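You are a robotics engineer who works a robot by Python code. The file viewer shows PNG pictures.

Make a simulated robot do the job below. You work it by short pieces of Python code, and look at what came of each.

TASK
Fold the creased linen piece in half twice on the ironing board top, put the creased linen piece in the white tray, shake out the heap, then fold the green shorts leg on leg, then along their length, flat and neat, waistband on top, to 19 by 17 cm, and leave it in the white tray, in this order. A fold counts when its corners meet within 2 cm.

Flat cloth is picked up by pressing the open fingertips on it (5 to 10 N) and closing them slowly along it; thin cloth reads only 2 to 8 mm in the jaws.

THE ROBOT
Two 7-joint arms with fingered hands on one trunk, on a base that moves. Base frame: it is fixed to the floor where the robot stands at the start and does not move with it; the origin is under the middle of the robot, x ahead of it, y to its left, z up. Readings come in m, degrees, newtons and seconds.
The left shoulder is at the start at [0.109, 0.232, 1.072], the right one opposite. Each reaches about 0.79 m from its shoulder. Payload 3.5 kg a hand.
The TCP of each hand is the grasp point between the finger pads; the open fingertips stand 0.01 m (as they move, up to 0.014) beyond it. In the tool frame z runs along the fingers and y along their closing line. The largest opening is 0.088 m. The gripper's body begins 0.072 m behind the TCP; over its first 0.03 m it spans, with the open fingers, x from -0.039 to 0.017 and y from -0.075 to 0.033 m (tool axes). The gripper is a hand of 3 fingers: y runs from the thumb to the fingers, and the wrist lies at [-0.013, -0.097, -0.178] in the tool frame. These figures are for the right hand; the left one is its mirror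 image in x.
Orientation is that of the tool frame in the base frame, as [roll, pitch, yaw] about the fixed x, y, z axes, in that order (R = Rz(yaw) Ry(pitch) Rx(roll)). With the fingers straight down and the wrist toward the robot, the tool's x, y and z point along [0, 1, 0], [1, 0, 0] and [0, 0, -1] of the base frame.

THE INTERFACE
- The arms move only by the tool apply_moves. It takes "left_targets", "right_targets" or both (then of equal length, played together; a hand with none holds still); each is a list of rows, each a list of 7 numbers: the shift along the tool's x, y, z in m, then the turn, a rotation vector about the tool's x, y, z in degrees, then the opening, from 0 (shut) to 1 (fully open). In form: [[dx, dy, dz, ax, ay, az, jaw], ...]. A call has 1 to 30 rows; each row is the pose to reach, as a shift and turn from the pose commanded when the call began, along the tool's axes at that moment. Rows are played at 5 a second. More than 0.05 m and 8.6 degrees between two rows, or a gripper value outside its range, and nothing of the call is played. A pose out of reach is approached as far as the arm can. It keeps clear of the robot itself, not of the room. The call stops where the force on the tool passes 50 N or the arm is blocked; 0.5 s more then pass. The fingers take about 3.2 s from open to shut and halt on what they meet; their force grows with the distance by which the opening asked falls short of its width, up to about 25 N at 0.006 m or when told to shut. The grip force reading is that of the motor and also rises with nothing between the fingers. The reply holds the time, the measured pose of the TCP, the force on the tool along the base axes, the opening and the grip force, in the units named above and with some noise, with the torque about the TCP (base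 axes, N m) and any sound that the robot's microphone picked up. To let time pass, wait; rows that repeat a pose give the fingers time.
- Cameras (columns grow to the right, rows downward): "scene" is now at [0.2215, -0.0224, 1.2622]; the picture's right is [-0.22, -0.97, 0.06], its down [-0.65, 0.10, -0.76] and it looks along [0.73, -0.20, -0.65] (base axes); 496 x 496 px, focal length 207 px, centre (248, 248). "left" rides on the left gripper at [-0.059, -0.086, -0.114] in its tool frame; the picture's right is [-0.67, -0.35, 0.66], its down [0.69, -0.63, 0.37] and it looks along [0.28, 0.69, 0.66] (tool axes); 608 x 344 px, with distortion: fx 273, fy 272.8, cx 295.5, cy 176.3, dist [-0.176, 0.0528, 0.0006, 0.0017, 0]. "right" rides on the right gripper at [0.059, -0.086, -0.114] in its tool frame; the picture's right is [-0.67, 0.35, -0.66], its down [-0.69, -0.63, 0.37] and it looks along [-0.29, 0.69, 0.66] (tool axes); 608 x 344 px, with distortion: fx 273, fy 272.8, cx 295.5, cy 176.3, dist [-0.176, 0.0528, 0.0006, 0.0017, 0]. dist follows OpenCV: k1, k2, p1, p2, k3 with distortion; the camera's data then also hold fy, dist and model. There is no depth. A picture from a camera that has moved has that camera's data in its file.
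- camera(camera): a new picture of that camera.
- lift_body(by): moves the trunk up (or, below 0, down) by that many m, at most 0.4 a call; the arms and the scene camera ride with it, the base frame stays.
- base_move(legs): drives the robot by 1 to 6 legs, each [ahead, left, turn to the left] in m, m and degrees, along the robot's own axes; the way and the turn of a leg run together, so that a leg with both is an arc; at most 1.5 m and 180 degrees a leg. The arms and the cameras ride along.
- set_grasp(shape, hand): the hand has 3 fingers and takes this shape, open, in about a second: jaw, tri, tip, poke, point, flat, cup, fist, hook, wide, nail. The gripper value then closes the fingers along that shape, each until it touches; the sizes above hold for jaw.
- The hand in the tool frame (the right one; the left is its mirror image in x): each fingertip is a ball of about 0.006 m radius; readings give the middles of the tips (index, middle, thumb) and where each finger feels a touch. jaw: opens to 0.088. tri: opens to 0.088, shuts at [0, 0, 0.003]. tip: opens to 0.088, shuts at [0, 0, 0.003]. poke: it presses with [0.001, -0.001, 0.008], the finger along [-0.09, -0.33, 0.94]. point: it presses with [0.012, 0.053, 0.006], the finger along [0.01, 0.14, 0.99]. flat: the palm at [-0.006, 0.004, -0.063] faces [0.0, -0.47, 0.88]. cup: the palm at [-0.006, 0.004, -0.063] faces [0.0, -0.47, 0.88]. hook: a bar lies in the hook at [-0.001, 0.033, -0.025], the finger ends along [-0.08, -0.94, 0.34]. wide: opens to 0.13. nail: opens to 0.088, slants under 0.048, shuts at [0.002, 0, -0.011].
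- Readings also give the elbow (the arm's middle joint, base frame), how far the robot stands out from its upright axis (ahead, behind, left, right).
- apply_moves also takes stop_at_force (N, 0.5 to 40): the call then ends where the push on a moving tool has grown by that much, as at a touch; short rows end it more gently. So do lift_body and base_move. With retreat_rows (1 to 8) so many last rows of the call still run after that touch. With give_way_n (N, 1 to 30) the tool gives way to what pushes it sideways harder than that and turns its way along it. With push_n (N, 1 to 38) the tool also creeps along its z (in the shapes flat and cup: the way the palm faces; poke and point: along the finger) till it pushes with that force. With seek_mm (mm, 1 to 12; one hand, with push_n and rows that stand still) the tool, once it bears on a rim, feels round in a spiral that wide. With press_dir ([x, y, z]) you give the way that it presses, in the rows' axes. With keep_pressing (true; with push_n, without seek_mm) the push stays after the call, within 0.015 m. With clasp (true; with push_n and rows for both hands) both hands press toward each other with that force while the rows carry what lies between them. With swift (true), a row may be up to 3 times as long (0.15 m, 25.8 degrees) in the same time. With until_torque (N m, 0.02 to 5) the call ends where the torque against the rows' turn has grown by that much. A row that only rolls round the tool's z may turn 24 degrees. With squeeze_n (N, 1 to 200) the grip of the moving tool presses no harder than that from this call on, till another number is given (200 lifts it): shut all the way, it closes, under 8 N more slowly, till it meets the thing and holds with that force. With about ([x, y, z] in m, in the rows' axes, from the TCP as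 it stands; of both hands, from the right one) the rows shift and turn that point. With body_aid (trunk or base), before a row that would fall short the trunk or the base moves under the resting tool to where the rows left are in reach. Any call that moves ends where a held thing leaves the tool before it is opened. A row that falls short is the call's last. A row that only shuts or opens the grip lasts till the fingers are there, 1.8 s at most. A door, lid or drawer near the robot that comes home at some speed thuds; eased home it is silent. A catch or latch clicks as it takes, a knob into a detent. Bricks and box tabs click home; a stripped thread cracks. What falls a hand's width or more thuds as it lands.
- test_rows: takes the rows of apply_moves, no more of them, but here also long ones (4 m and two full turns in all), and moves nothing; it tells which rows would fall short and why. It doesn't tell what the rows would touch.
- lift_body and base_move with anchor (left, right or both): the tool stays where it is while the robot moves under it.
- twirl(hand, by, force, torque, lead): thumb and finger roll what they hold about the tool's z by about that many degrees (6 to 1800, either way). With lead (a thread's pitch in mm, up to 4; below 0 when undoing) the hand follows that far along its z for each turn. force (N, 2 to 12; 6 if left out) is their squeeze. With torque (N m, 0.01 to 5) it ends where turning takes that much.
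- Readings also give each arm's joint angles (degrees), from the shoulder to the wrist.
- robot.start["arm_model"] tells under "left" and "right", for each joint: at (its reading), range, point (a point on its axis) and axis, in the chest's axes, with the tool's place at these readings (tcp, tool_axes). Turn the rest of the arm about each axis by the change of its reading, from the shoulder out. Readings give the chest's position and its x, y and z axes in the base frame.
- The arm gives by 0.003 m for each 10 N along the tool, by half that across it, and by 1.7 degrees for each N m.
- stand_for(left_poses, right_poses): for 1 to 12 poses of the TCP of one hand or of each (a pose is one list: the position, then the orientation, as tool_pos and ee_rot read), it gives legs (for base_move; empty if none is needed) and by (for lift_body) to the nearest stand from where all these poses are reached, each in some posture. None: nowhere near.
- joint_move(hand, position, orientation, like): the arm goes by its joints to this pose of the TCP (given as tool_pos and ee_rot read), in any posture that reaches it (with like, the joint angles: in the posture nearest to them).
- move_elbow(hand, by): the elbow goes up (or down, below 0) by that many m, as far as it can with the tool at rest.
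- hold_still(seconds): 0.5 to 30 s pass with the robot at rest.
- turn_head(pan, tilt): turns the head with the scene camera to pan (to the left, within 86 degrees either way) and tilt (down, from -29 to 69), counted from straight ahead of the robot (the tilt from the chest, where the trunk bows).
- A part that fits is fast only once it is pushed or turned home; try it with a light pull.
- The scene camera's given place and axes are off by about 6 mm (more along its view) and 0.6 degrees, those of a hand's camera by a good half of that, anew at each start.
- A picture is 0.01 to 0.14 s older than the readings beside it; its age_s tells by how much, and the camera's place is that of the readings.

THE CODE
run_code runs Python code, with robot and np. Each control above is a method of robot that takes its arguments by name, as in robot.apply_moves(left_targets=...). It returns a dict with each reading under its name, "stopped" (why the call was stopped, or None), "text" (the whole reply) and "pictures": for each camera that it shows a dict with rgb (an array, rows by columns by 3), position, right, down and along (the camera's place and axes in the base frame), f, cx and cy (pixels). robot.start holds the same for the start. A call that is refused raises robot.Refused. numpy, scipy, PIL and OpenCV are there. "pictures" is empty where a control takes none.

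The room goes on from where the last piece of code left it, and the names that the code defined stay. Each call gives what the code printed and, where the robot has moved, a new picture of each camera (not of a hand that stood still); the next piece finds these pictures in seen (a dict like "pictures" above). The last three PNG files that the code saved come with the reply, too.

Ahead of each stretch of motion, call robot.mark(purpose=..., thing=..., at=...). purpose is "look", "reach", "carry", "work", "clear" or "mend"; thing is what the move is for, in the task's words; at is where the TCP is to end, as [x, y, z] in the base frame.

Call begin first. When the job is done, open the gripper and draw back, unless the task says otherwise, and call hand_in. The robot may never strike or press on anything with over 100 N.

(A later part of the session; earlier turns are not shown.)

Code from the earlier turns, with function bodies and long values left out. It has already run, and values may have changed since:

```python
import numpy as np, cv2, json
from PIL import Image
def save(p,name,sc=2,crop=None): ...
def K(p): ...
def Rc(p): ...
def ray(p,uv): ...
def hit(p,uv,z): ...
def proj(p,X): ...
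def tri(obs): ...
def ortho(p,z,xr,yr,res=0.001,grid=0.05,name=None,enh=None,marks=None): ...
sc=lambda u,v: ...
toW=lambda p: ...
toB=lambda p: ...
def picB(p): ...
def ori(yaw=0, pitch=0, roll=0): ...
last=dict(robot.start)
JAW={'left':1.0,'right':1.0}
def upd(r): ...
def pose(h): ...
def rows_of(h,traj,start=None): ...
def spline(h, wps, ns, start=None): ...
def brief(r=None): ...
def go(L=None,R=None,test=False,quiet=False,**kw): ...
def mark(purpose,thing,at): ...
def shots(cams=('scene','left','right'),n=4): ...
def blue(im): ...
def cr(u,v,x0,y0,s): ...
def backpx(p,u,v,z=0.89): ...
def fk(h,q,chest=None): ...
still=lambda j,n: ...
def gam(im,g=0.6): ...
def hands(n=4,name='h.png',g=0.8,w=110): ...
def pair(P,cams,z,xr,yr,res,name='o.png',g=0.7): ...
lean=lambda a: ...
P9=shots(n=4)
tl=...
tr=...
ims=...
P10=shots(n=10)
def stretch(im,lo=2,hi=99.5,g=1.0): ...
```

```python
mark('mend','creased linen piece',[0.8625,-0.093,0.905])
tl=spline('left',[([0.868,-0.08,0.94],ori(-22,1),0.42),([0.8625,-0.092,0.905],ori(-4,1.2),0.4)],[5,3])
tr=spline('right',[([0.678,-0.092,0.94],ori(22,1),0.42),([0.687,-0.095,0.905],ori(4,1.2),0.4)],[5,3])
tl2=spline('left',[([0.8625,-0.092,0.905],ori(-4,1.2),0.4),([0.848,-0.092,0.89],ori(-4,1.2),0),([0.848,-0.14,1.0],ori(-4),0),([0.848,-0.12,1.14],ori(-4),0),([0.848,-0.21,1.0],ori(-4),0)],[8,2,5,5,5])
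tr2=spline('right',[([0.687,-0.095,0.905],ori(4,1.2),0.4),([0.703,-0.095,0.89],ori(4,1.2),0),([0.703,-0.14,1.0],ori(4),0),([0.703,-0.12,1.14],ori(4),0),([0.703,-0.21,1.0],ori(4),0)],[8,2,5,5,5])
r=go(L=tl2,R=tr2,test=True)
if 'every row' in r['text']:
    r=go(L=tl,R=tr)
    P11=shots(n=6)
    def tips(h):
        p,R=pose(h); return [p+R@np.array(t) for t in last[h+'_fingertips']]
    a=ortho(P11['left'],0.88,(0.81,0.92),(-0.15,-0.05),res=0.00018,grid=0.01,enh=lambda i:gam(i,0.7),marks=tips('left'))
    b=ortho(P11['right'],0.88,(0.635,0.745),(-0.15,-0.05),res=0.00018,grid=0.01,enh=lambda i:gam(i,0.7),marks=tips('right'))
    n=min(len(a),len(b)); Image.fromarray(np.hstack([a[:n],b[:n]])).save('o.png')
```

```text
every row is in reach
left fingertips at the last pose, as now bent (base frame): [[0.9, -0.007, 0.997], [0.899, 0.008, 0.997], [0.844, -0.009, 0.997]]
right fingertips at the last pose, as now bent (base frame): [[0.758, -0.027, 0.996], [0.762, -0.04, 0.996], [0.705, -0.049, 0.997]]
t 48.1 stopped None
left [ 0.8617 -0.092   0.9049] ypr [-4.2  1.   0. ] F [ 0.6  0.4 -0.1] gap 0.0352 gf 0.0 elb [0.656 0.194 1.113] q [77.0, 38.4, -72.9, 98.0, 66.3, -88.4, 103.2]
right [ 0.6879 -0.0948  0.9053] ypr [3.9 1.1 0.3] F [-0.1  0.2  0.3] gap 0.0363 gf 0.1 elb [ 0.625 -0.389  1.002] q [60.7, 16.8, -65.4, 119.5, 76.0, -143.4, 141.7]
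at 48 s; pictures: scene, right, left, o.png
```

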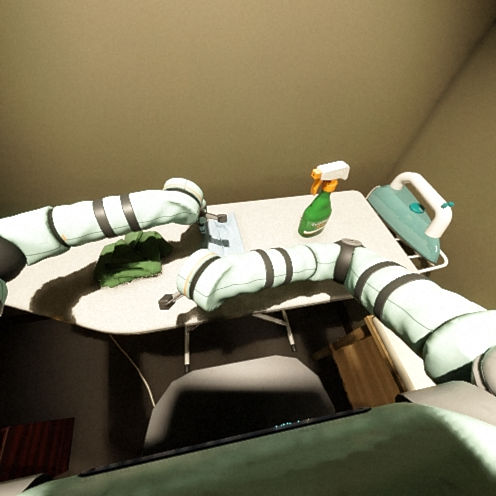

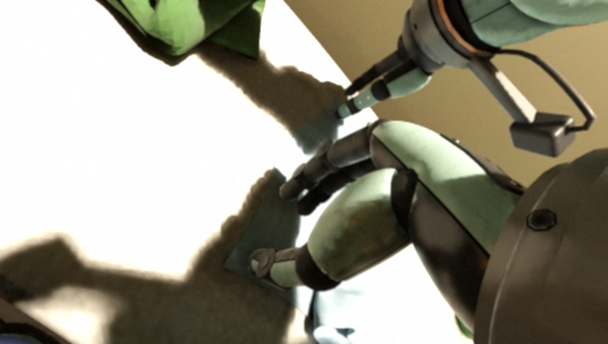

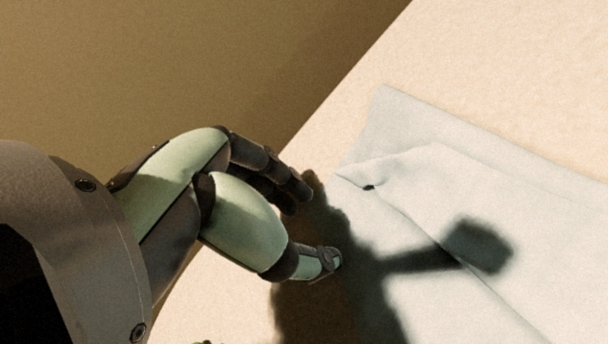

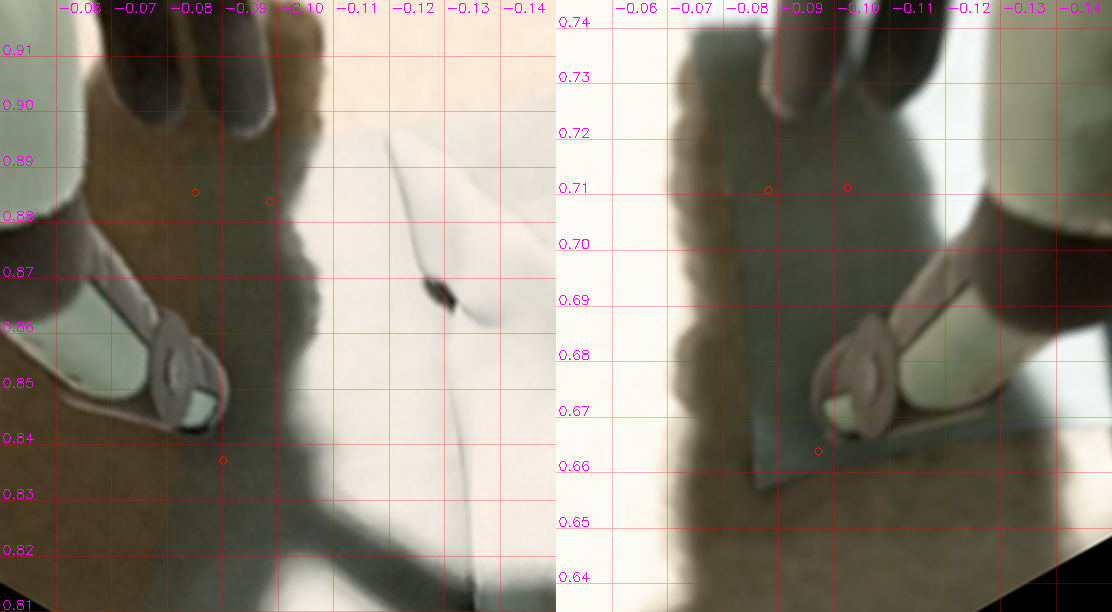

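```python
mark('mend','creased linen piece',[0.85,-0.094,0.889])
r=go(L=spline('left',[([0.863,-0.094,0.892],ori(-4,1.2),0.4)],[2]),R=spline('right',[([0.690,-0.093,0.892],ori(4,1.2),0.4)],[2]),quiet=True)
def tipinfo(r): print({k:v for k,v in r.items() if 'mean' in k or 'touch' in k or 'tips' in k})
r=upd(robot.apply_moves(left_targets=still(0.4,7),right_targets=still(0.4,7),push_n=8)); brief(r); tipinfo(r)
n=12
lt=[[0,-0.012*(i+1)/n,0,0,0,0,0.4*(1-(i+1)/n)] for i in range(n)]; rt=[[0,0.010*(i+1)/n,0,0,0,0,0.4*(1-(i+1)/n)] for i in range(n)]
r=upd(robot.apply_moves(left_targets=lt+lt[-1:],right_targets=rt+rt[-1:],push_n=8)); brief(r); JAW.update(left=0,right=0); tipinfo(r)
P12=hands()
```

```text
t 50.7 stopped None
left [ 0.8631 -0.0939  0.8895] ypr [-4.2  0.9 -0. ] F [-1.4  0.1  9.6] gap 0.0354 gf 0.0 elb [0.656 0.19  1.103] q [75.6, 37.0, -73.4, 95.7, 64.1, -86.5, 102.1]
right [ 0.6895 -0.093   0.8898] ypr [ 4.   1.2 -0.3] F [ 0.9 -0.2  8.6] gap 0.0355 gf 0.1 elb [ 0.621 -0.389  0.998] q [59.8, 16.6, -67.1, 117.2, 71.2, -139.0, 138.2]
{'left_mean force': [-1.46, -0.32, 7.26], 'left_fingertips': [[-0.0044, 0.0235, 0.0031], [0.0092, 0.0236, 0.0027], [0.0, -0.0245, 0.0016]], 'left_touch': [None, None, [-0.0024, -0.0276, 0.0105]], 'right_mean force': [0.94, 0.42, 7.74], 'right_fingertips': [[0.005, 0.0233, 0.0031], [-0.0092, 0.0228, 0.0026], [0.0003, -0.0247, 0.0029]], 'right_touch': [None, None, [0.0027, -0.0268, 0.0098]]}
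t 52.0 stopped stopped in row 4 (left hand): the held thing left the tool; the commanded pose is now the measured one
left [ 0.8609 -0.094   0.8893] ypr [-4.2  1.2  0. ] F [-0.5 -0.4  5.6] gap 0.0215 gf 0.1 elb [0.655 0.191 1.103] q [75.4, 37.1, -73.5, 96.6, 63.7, -87.0, 103.0]
right [ 0.6922 -0.0932  0.8891] ypr [ 4.   1.6 -0.2] F [0.7 0.3 5.9] gap 0.0213 gf 0.0 elb [ 0.621 -0.39   0.998] q [59.9, 16.8, -67.3, 117.1, 70.3, -138.2, 137.7]
{'left_fingertips': [[-0.0049, 0.0177, 0.0023], [0.0088, 0.0162, 0.0042], [-0.0002, -0.0155, 0.0022]], 'right_fingertips': [[0.0053, 0.0161, 0.0027], [-0.0088, 0.0171, 0.0032], [0.0, -0.0142, 0.0009]]}
at 52 s; pictures: scene, right, left, h.png
```

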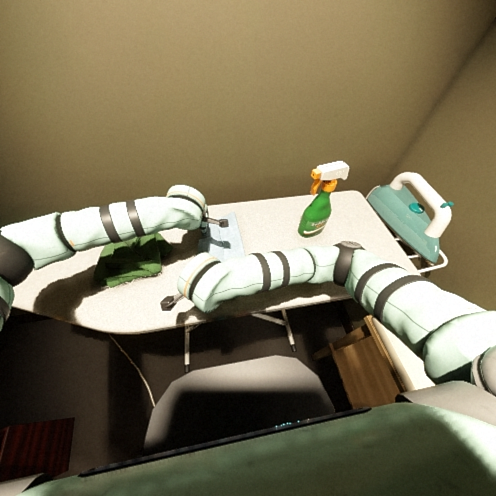

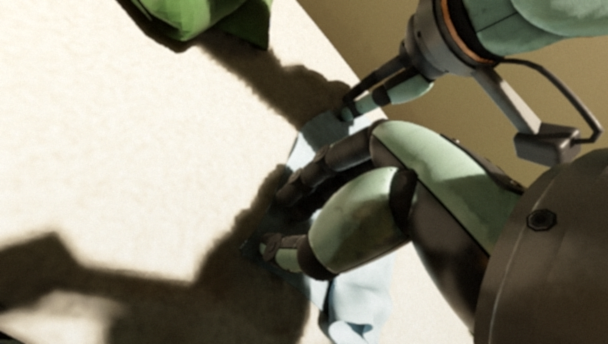

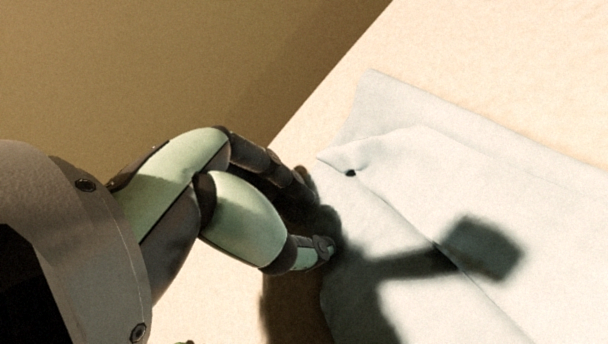

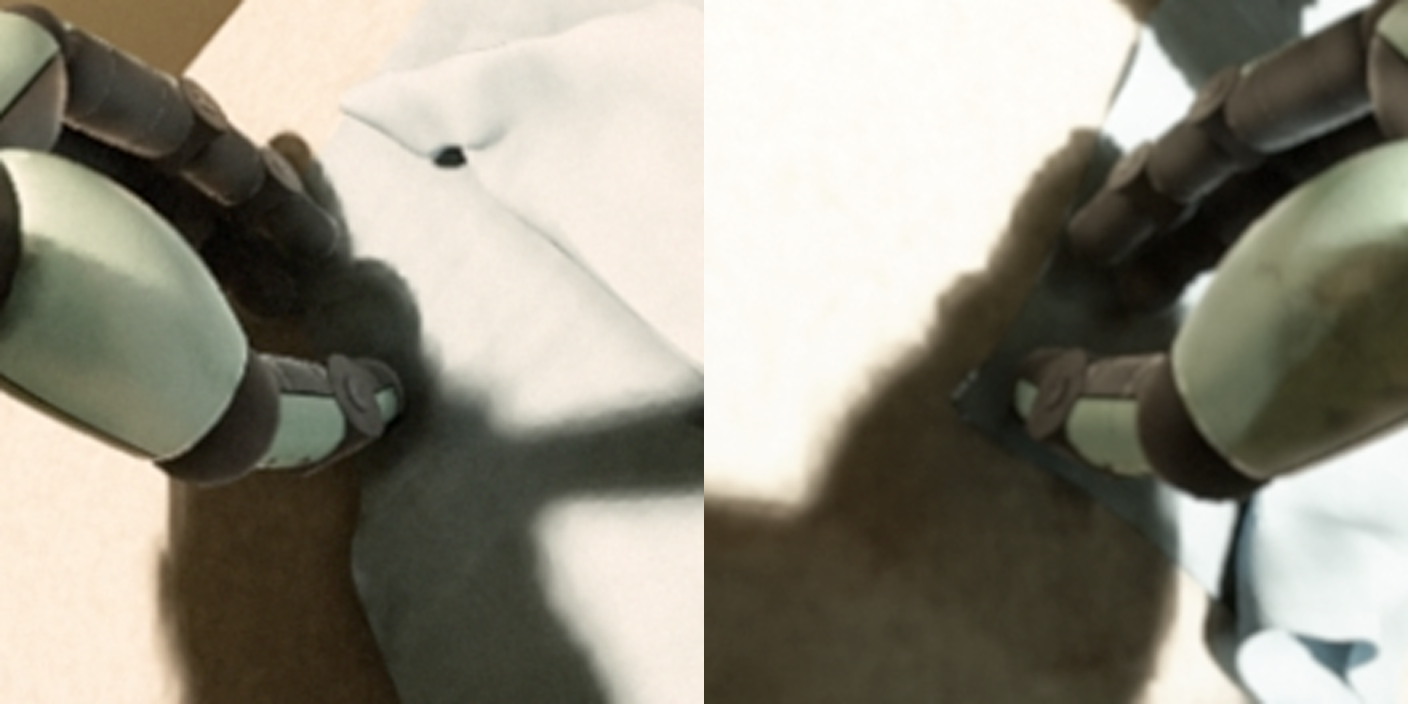

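```python
P12=shots(n=8)
a=ortho(P12['left'],0.88,(0.79,0.92),(-0.17,-0.05),res=0.0002,grid=0.01,enh=lambda i:gam(i,0.55),marks=tips('left'))
b=ortho(P12['right'],0.88,(0.635,0.765),(-0.17,-0.05),res=0.0002,grid=0.01,enh=lambda i:gam(i,0.55),marks=tips('right'))
n=min(len(a),len(b)); Image.fromarray(np.hstack([a[:n],b[:n]])).save('o.png')
save(gam(P12['right']['rgb'],0.6),'b.png',6,(220,70,420,300))
```

```text
at 52 s; pictures: o.png, b.png
```

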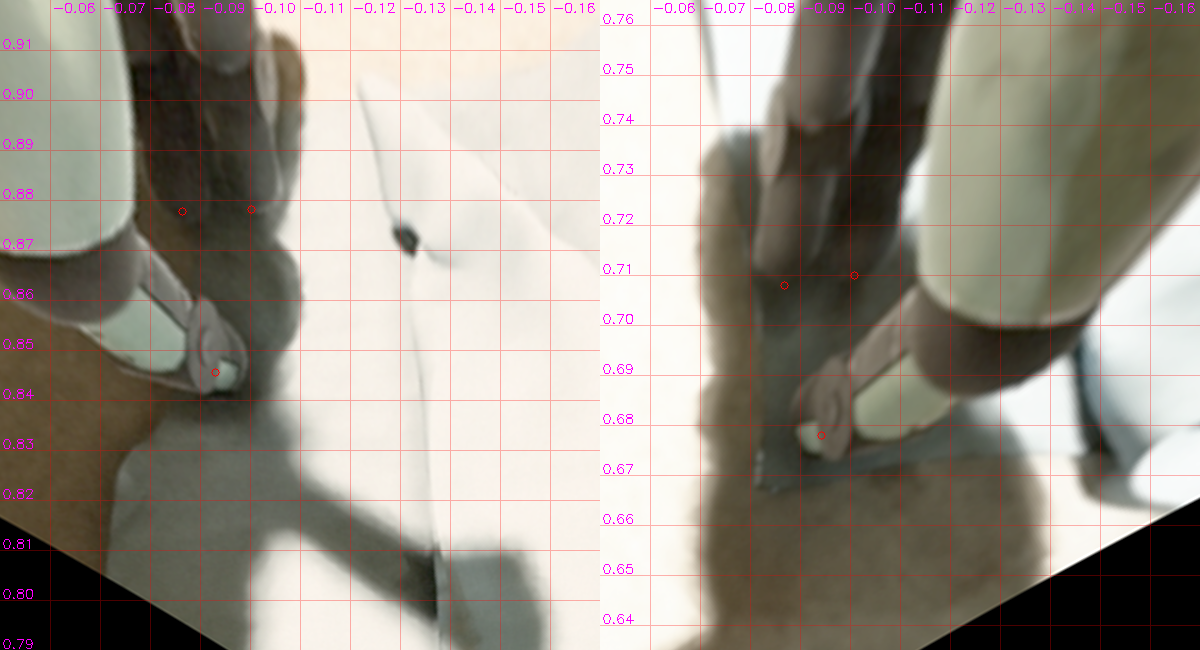

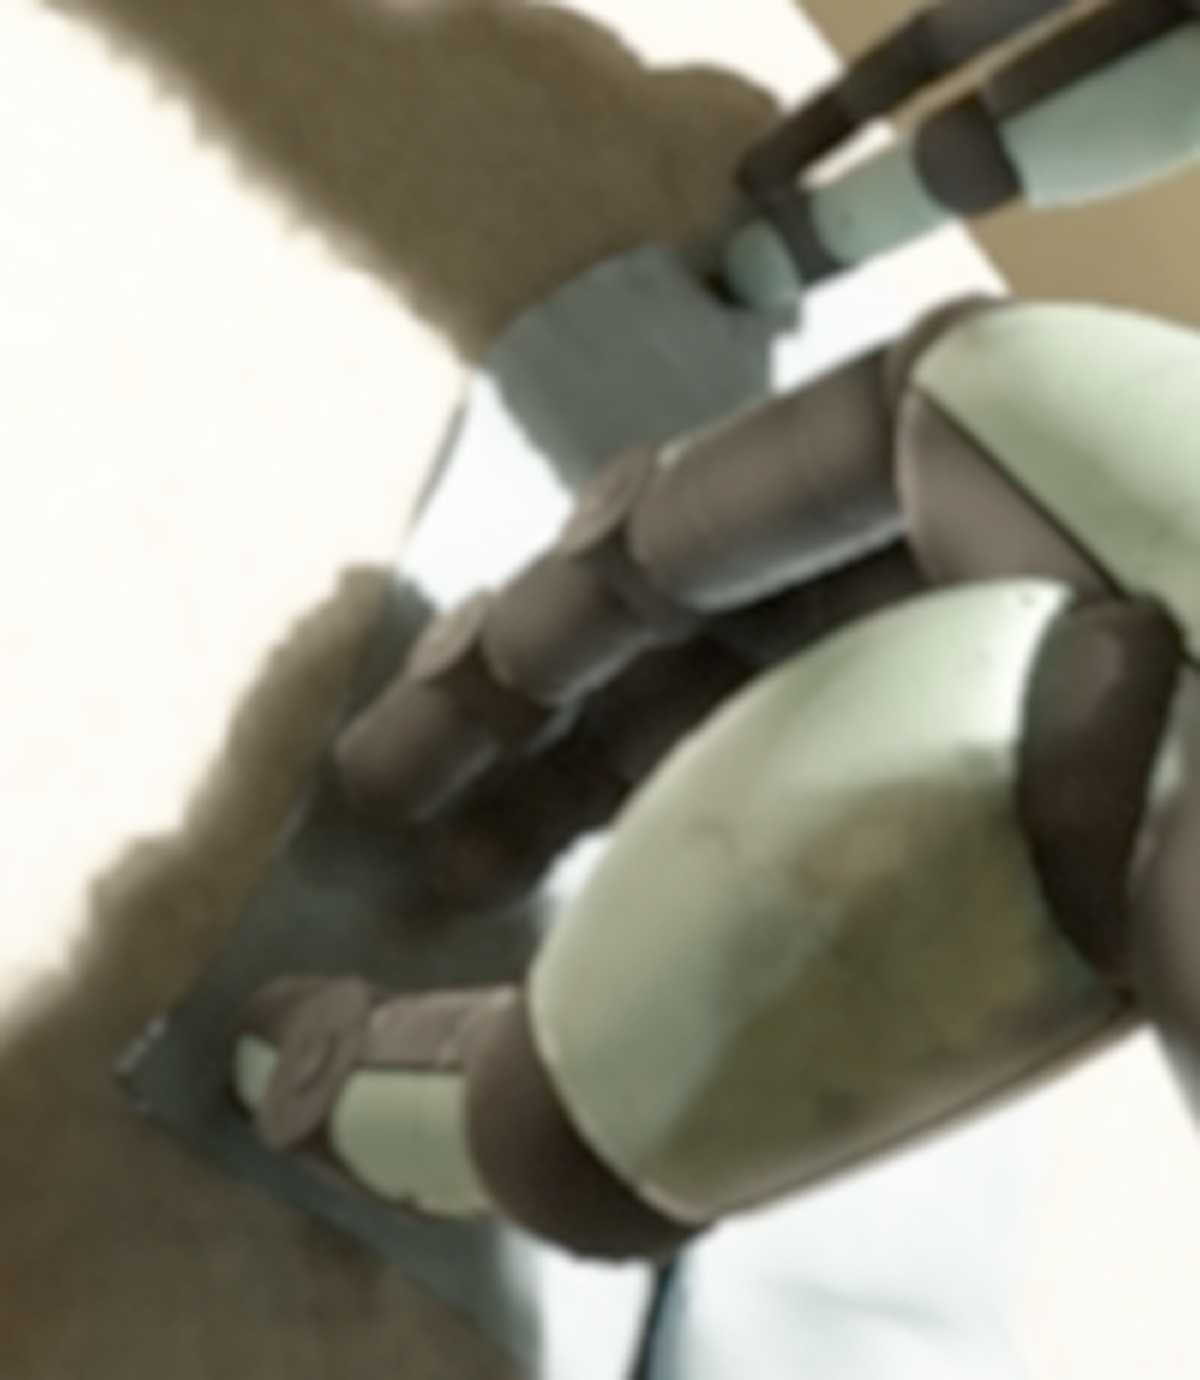

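```python
mark('mend','creased linen piece',[0.858,-0.095,0.889])
JAW.update(left=0.245,right=0.245)
pl,_=pose('left'); pr,_=pose('right')
tl=spline('left',[(pl+[0,0,0.005],ori(-4,1.0),0.245),([0.867,-0.095,0.895],ori(-4,0.7),0.5),([0.867,-0.095,0.891],ori(-4,0.7),0.5)],[1,5,1])
tr=spline('right',[(pr+[0,0,0.005],ori(4,1.2),0.245),([0.703,-0.091,0.895],ori(4,0.7),0.5),([0.703,-0.091,0.891],ori(4,0.7),0.5)],[1,5,1])
r=go(L=tl,R=tr,quiet=True)
r=upd(robot.apply_moves(left_targets=still(0.5,6),right_targets=still(0.5,6),push_n=9)); brief(r); tipinfo(r); print(r['left_torque'],r['right_torque'])
n=7
lt=[[0,-0.0052*(i+1)/n,0,0,0,0,0.5-0.25*(i+1)/n] for i in range(n)]; rt=[[0,0.0052*(i+1)/n,0,0,0,0,0.5-0.25*(i+1)/n] for i in range(n)]
r=upd(robot.apply_moves(left_targets=lt,right_targets=rt,push_n=9)); brief(r); JAW.update(left=0.25,right=0.25); tipinfo(r)
P12=hands(g=0.55)
```

```text
t 55.8 stopped None
left [ 0.8676 -0.0945  0.8894] ypr [-4.2  0.5  0.1] F [ 2.3  2.8 10. ] gap 0.0438 gf 0.0 elb [0.657 0.187 1.103] q [75.8, 36.4, -73.1, 94.1, 64.7, -86.1, 100.8]
right [ 0.7028 -0.0908  0.8893] ypr [4.  0.6 0.1] F [ 1.3 -0.1  8.8] gap 0.0439 gf 0.1 elb [ 0.624 -0.39   1.002] q [60.5, 17.0, -66.0, 114.8, 69.5, -134.5, 134.0]
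{'left_mean force': [1.8, 3.16, 8.75], 'left_fingertips': [[-0.0046, 0.0279, 0.003], [0.0093, 0.0283, 0.003], [0.0013, -0.0289, 0.0034]], 'right_mean force': [0.15, -0.2, 7.66], 'right_fingertips': [[0.0051, 0.0283, 0.0024], [-0.0093, 0.0282, 0.0035], [0.0003, -0.0281, 0.0018]]}
[-0.18, 0.26, -0.09] [-0.05, 0.09, 0.26]
t 60.3 stopped None
left [ 0.8641 -0.0942  0.8873] ypr [-4.2  0.6  0.1] F [2.  0.5 6.8] gap 0.0184 gf 4.9 elb [0.655 0.189 1.102] q [75.3, 36.8, -73.2, 95.7, 64.1, -86.8, 102.0]
right [ 0.7094 -0.0905  0.8874] ypr [ 3.9  0.5 -0.1] F [ 0.7 -1.   5. ] gap 0.0189 gf 4.3 elb [ 0.625 -0.39   1.003] q [60.8, 17.0, -65.9, 113.8, 68.7, -133.2, 132.7]
{'left_fingertips': [[-0.0052, 0.0106, 0.001], [0.0087, 0.0128, 0.0022], [-0.0013, -0.0039, -0.0008]], 'right_fingertips': [[0.0048, 0.0083, 0.001], [-0.0094, 0.0143, 0.0012], [0.0009, -0.0054, -0.0016]]}
at 61 s; pictures: scene, right, left, h.png
```

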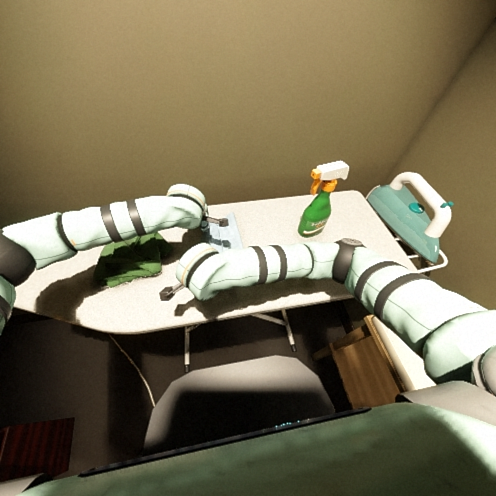

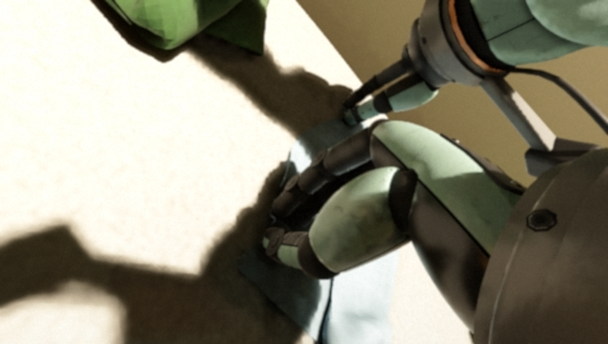

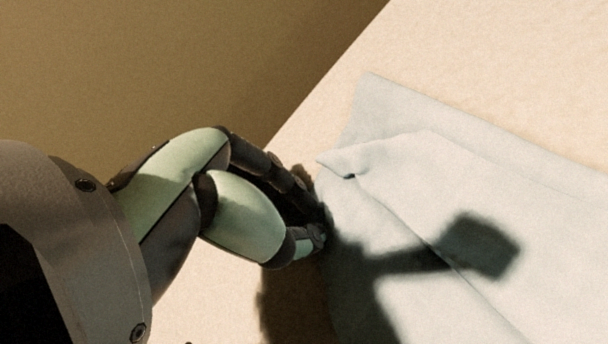

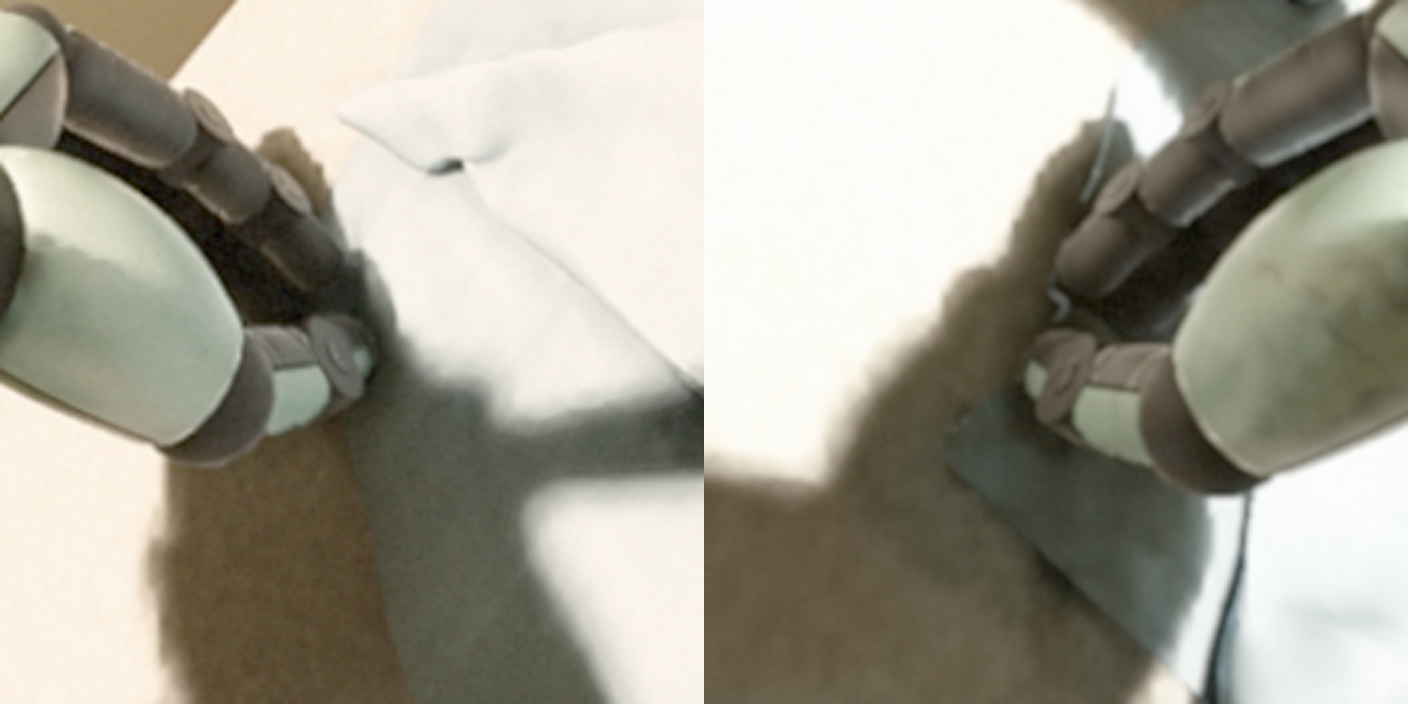

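```python
mark('mend','creased linen piece',[0.863,-0.098,0.91])
r=upd(robot.apply_moves(left_targets=still(0.0,3),right_targets=still(0.0,3),push_n=6)); brief(r); JAW.update(left=0,right=0); tipinfo(r)
pl,Rl=pose('left'); pr,Rr=pose('right')
r=go(L=spline('left',[(pl+[-0.002,-0.004,0.025],Rl,0)],[3]),R=spline('right',[(pr+[0.001,-0.004,0.025],Rr,0)],[3])); tipinfo(r)
P13=hands(g=0.55)
```

```text
t 62.3 stopped stopped in row 3 (left hand): the held thing left the tool; the commanded pose is now the measured one
left [ 0.8622 -0.0944  0.8893] ypr [-4.2  0.6  0. ] F [-0.4  1.2  7.3] gap 0.0 gf 0.0 elb [0.655 0.189 1.103] q [75.5, 36.8, -73.1, 95.9, 64.5, -87.2, 102.2]
right [ 0.7083 -0.0897  0.888 ] ypr [ 4.   0.5 -0. ] F [ 0.1 -0.   1.9] gap 0.0056 gf 25.0 elb [ 0.625 -0.39   1.003] q [60.8, 17.0, -65.8, 113.8, 68.8, -133.2, 132.7]
{'left_mean force': [2.23, 0.55, 3.61], 'left_fingertips': [[-0.0045, 0.0075, 0.0032], [0.0093, 0.0068, 0.0031], [-0.0001, -0.0036, 0.0019]], 'right_mean force': [0.34, 0.25, 3.41], 'right_fingertips': [[0.0056, 0.0039, 0.0022], [-0.0092, 0.0063, 0.0008], [0.0005, -0.0011, -0.0002]]}
t 64.4 stopped None
left [ 0.8606 -0.0988  0.9118] ypr [-4.2  0.5  0.1] F [ 1.2  1.4 -2.4] gap 0.0 gf 2.8 elb [0.659 0.188 1.115] q [77.6, 37.3, -71.9, 97.6, 68.1, -90.3, 103.3]
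right [ 0.7095 -0.094   0.9123] ypr [4.  0.4 0. ] F [ 0.4  0.1 -1.1] gap 0.0013 gf 24.6 elb [ 0.631 -0.389  1.012] q [62.4, 17.3, -62.9, 116.1, 75.4, -139.1, 136.0]
{'left_fingertips': [[-0.0078, 0.0036, 0.004], [0.0091, 0.0005, 0.0016], [0.0005, 0.0009, 0.0012]], 'right_fingertips': [[0.0053, 0.0022, 0.0018], [-0.01, 0.0052, 0.0019], [-0.0021, -0.0016, 0.0001]]}
at 64 s; pictures: scene, right, left, h.png
```

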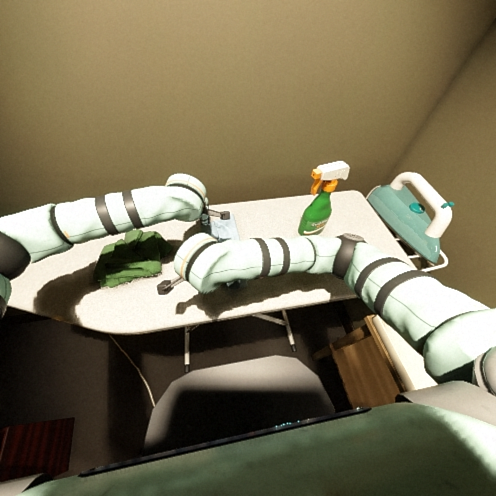

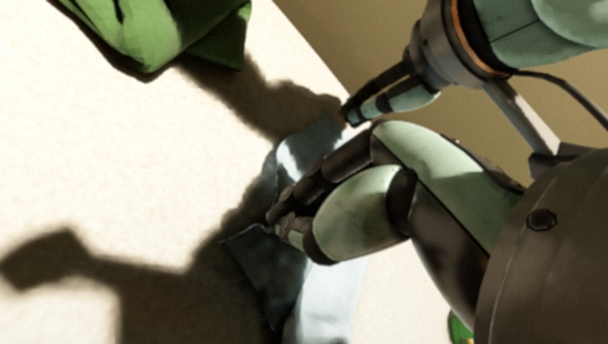

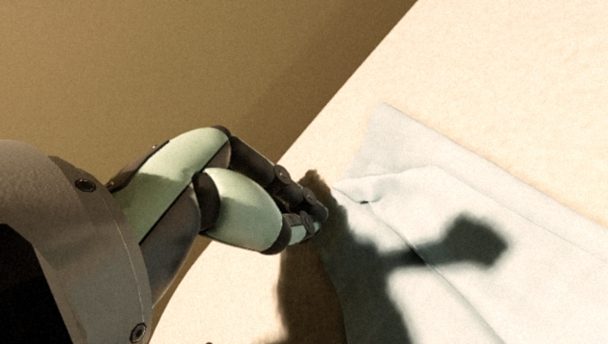

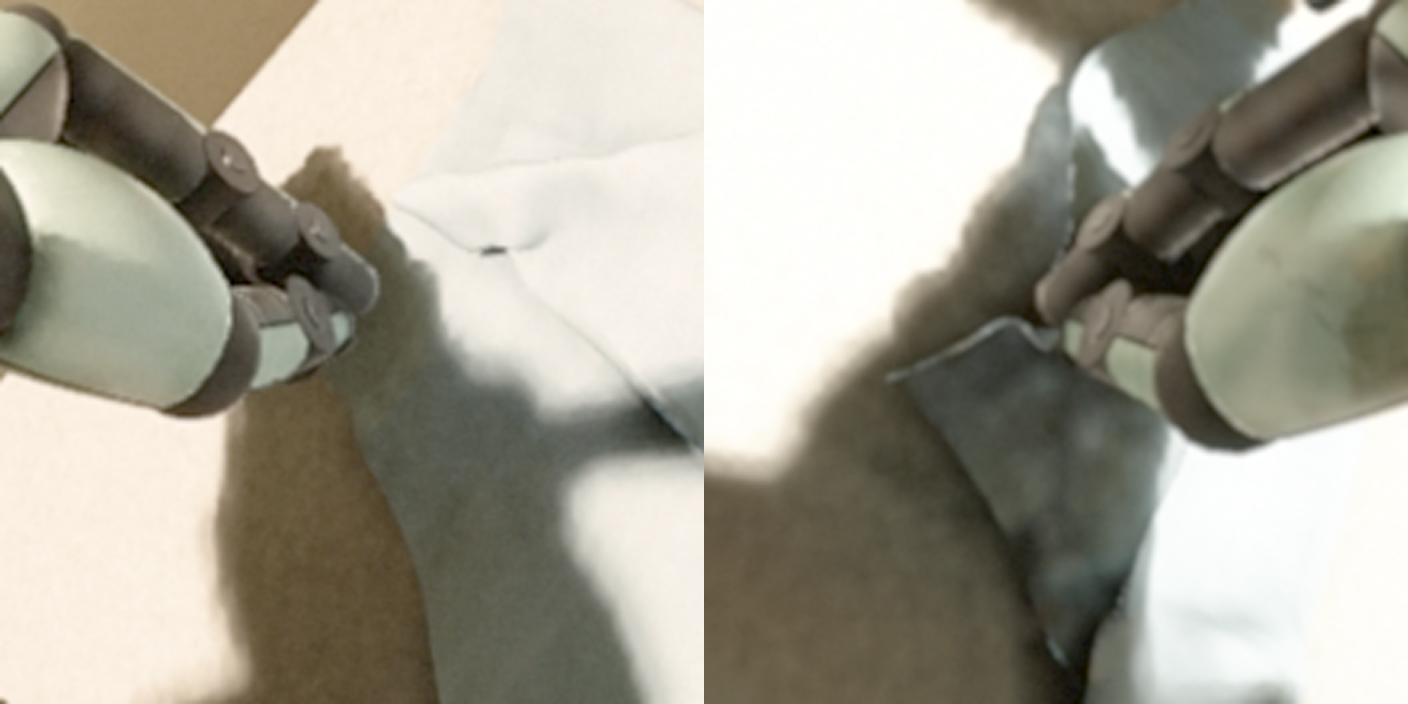

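```python
P13=shots(n=8)
a=ortho(P13['left'],0.88,(0.77,0.92),(-0.2,-0.05),res=0.00022,grid=0.01,enh=lambda i:gam(i,0.55),marks=tips('left'))
b=ortho(P13['right'],0.88,(0.77,0.92),(-0.2,-0.05),res=0.00022,grid=0.01,enh=lambda i:gam(i,0.55),marks=tips('right'))
n=min(len(a),len(b)); Image.fromarray(np.hstack([a[:n],b[:n]])).save('o.png')
save(gam(P13['right']['rgb'],0.6),'b.png',5,(200,80,420,344))
```

```text
at 64 s; pictures: o.png, b.png
```

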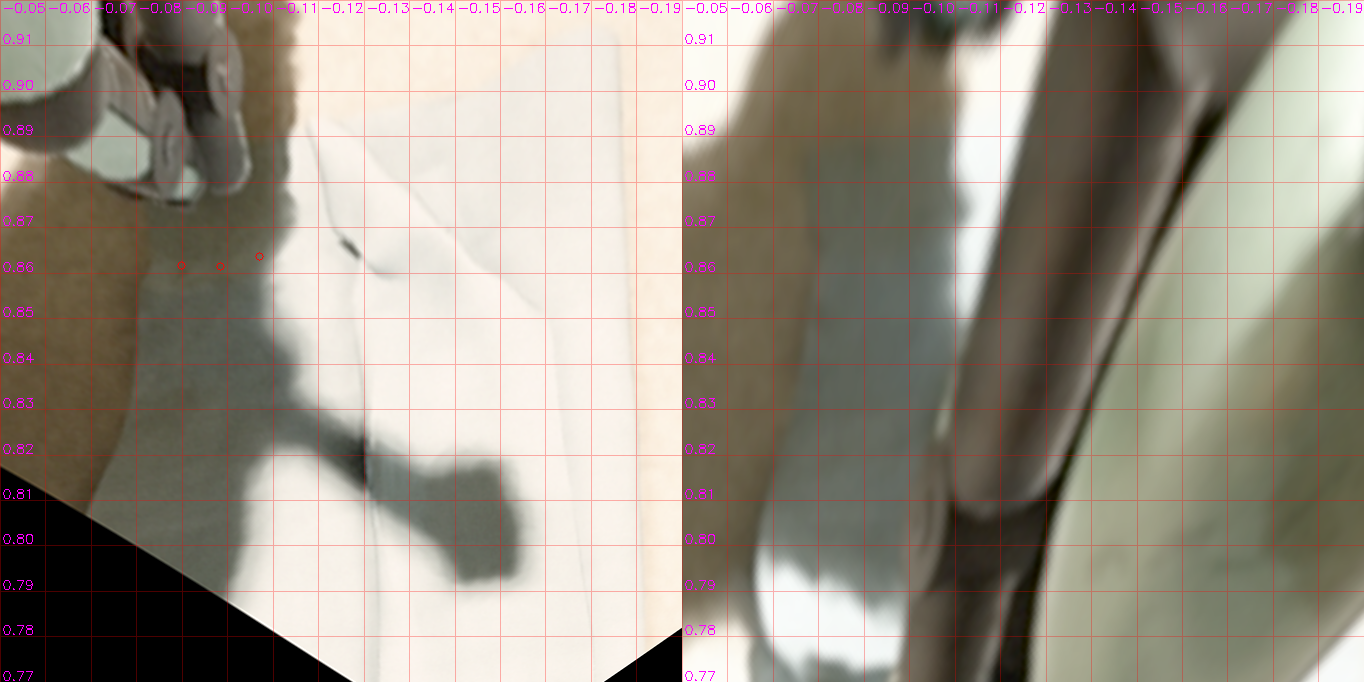

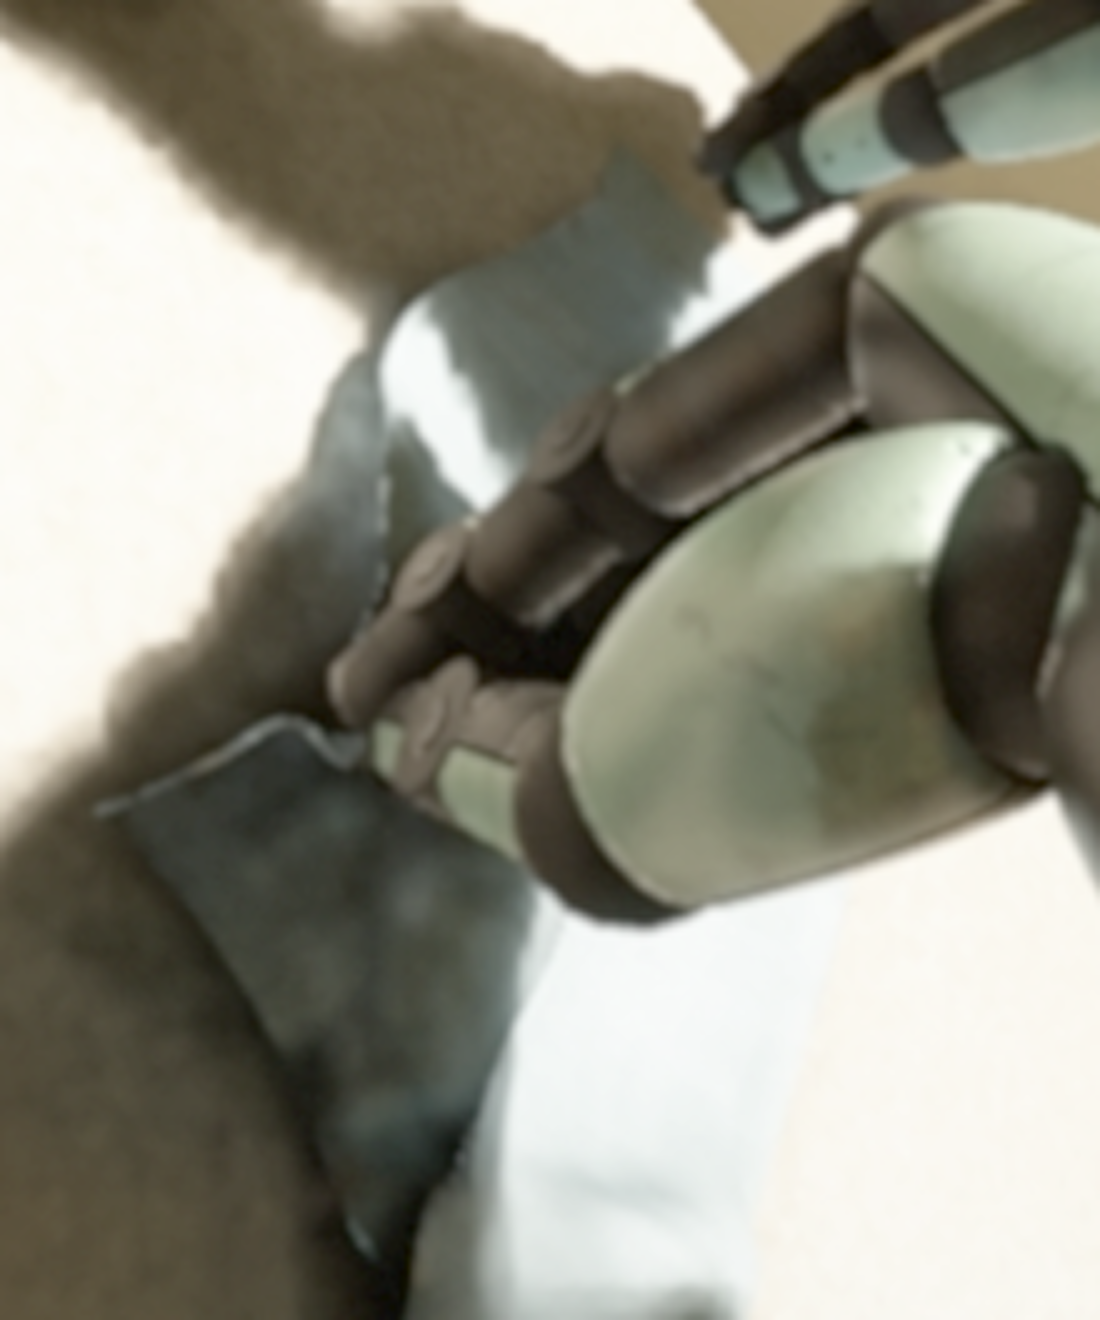

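```python
mark('mend','creased linen piece',[0.857,-0.105,0.889])
g=np.array([0.857,-0.105,0.891])
tl=spline('left',[(g+[0.004,0.002,0.018],ori(28,0.5),0.45),(g,ori(35,0.5),0.45)],[6,2])
tl2=tl+[(g+[-0.006,-0.004,0],ori(35),0.45)]
r=go(L=tl2,test=True)
if 'every row' in r['text']:
    r=go(L=tl,quiet=True)
    r=upd(robot.apply_moves(left_targets=still(0.45,6),push_n=8)); brief(r); tipinfo(r)
    P14=shots(n=4)
    a=ortho(P14['left'],0.88,(0.79,0.92),(-0.18,-0.05),res=0.0002,grid=0.01,enh=lambda i:gam(i,0.55),marks=tips('left'),name='o.png')
```

```text
every row is in reach
left fingertips at the last pose, as now bent (base frame): [[0.86, 0.091, 0.887], [0.846, 0.099, 0.889], [0.853, 0.093, 0.89]]
t 68.2 stopped None
left [ 0.8575 -0.1055  0.8896] ypr [34.9  0.6 -0.3] F [-0.8  1.7  8.8] gap 0.0393 gf 0.0 elb [0.671 0.118 1.107] q [81.0, 24.1, -75.9, 84.3, 82.9, -120.0, 151.8]
right [ 0.7087 -0.0941  0.912 ] ypr [3.9 0.4 0. ] F [ 0.  -0.3 -1.2] gap 0.0013 gf 24.9 elb [ 0.631 -0.389  1.011] q [62.4, 17.3, -63.0, 116.0, 75.2, -138.9, 135.9]
{'left_mean force': [-1.22, 1.19, 6.34], 'left_fingertips': [[-0.0052, 0.0257, 0.0043], [0.0106, 0.0255, 0.0032], [0.0005, -0.0256, 0.0032]], 'right_mean force': [0.39, -0.2, -1.13], 'right_fingertips': [[0.0053, 0.0022, 0.0018], [-0.01, 0.0052, 0.0019], [-0.0021, -0.0016, 0.0001]]}
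at 68 s; pictures: scene, left, o.png
```

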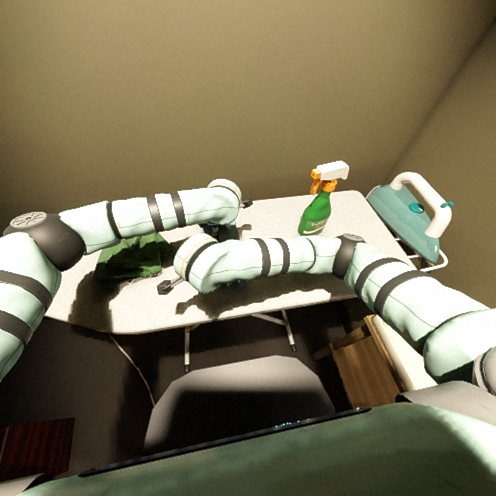

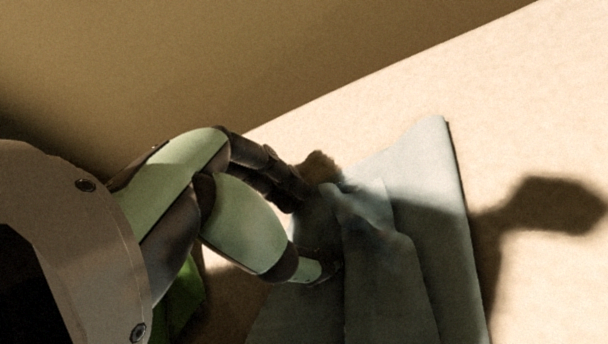

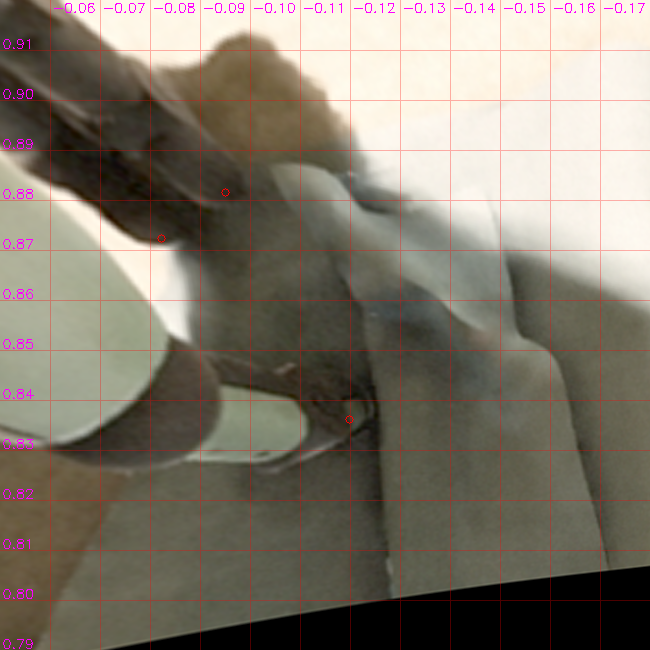

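```python
n=7
lt=[[0,-0.005*(i+1)/n,0,0,0,0,0.45-0.245*(i+1)/n] for i in range(n)]
r=upd(robot.apply_moves(left_targets=lt+[lt[-1][:6]+[0]]*2,push_n=8)); brief(r); JAW.update(left=0); tipinfo(r)
P14=hands(g=0.55)
```

```text
t 74.2 stopped None
left [ 0.8532 -0.1088  0.8895] ypr [35.   0.5  0. ] F [1.9 1.  6.8] gap 0.0 gf 24.7 elb [0.672 0.115 1.107] q [81.2, 23.7, -76.1, 84.7, 84.0, -121.1, 153.0]
right [ 0.709  -0.0944  0.912 ] ypr [3.9 0.4 0. ] F [1.2 0.2 0.4] gap 0.0013 gf 24.5 elb [ 0.631 -0.389  1.011] q [62.4, 17.3, -63.0, 116.0, 75.2, -139.0, 135.9]
{'left_mean force': [1.15, 1.34, 7.64], 'left_fingertips': [[-0.003, 0.0074, 0.0021], [0.0097, 0.0003, 0.0027], [-0.0003, -0.0045, 0.0019]], 'right_mean force': [0.98, 0.0, -0.1], 'right_fingertips': [[0.0053, 0.0022, 0.0018], [-0.01, 0.0052, 0.0019], [-0.0021, -0.0016, 0.0001]]}
at 75 s; pictures: scene, left, h.png
```

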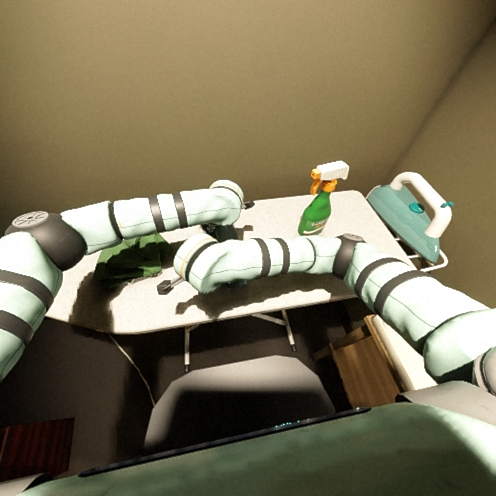

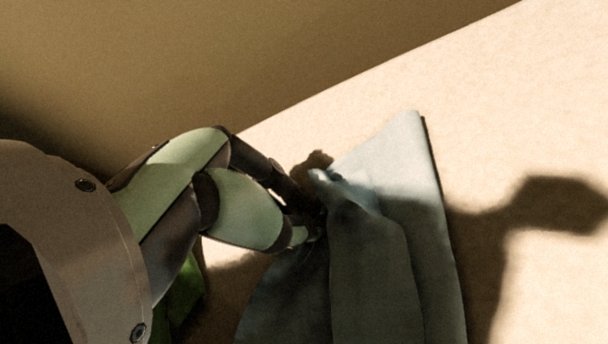

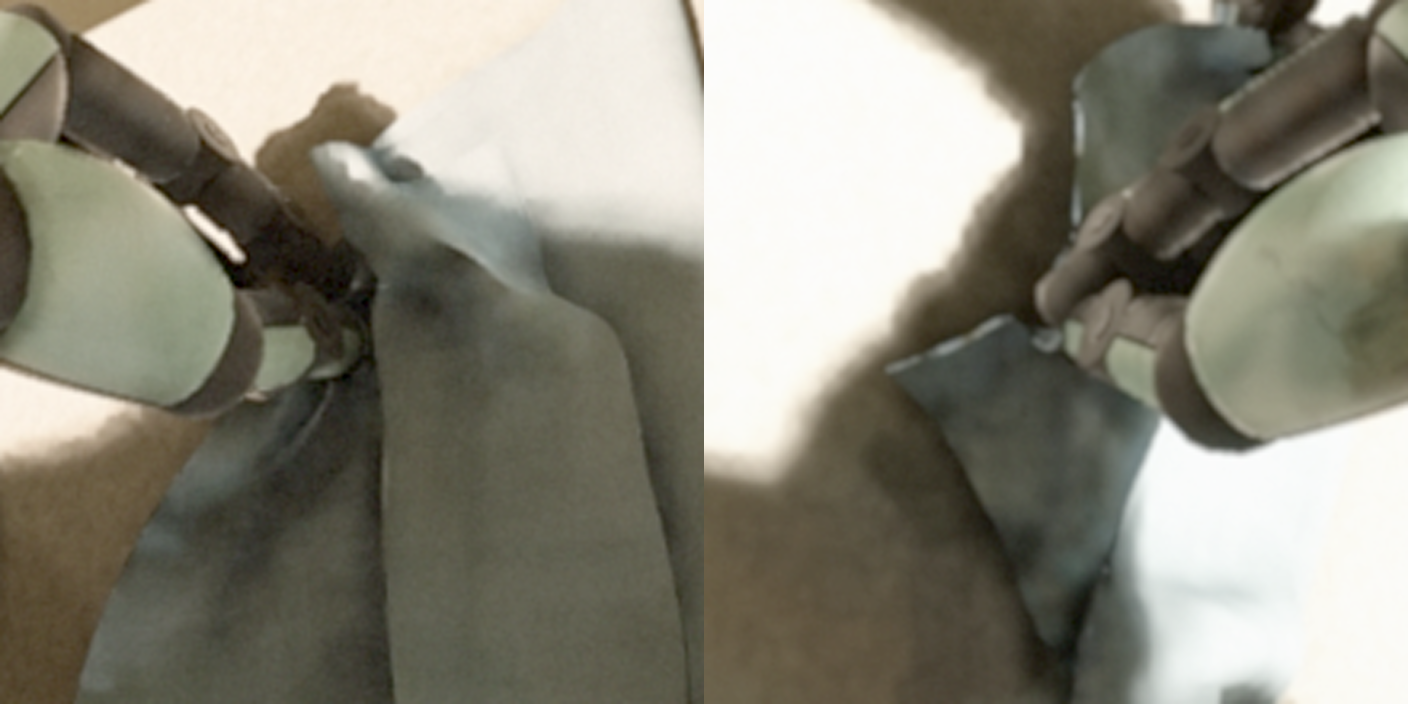

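```python
mark('mend','creased linen piece',[0.856,-0.125,0.95])
pl,Rl=pose('left'); pr,Rr=pose('right')
r=go(L=spline('left',[(pl+[0.002,0.002,0.02],Rl,0),([0.858,-0.118,0.945],ori(25),0)],[3,4]),R=spline('right',[(pr+[0,-0.003,0.006],Rr,0),([0.707,-0.108,0.945],Rr,0)],[3,4])); tipinfo(r)
P15=hands(g=0.55)
```

```text
t 77.9 stopped None
left [ 0.8568 -0.1171  0.9411] ypr [25.2  0.1 -0.2] F [ 1.3  1.4 -0.5] gap 0.0 gf 25.2 elb [0.676 0.128 1.132] q [84.5, 27.3, -72.0, 89.9, 85.7, -119.9, 142.9]
right [ 0.7073 -0.1077  0.9452] ypr [3.9 0.4 0. ] F [0.3 0.4 0.4] gap 0.0013 gf 24.8 elb [ 0.646 -0.399  1.039] q [67.3, 20.7, -61.3, 120.5, 86.7, -144.8, 143.2]
{'left_fingertips': [[-0.003, 0.0074, 0.0021], [0.0097, 0.0003, 0.0027], [-0.0003, -0.0045, 0.0019]], 'right_fingertips': [[0.0053, 0.0022, 0.0018], [-0.01, 0.0052, 0.0019], [-0.0021, -0.0016, 0.0001]]}
at 78 s; pictures: scene, right, left, h.png
```

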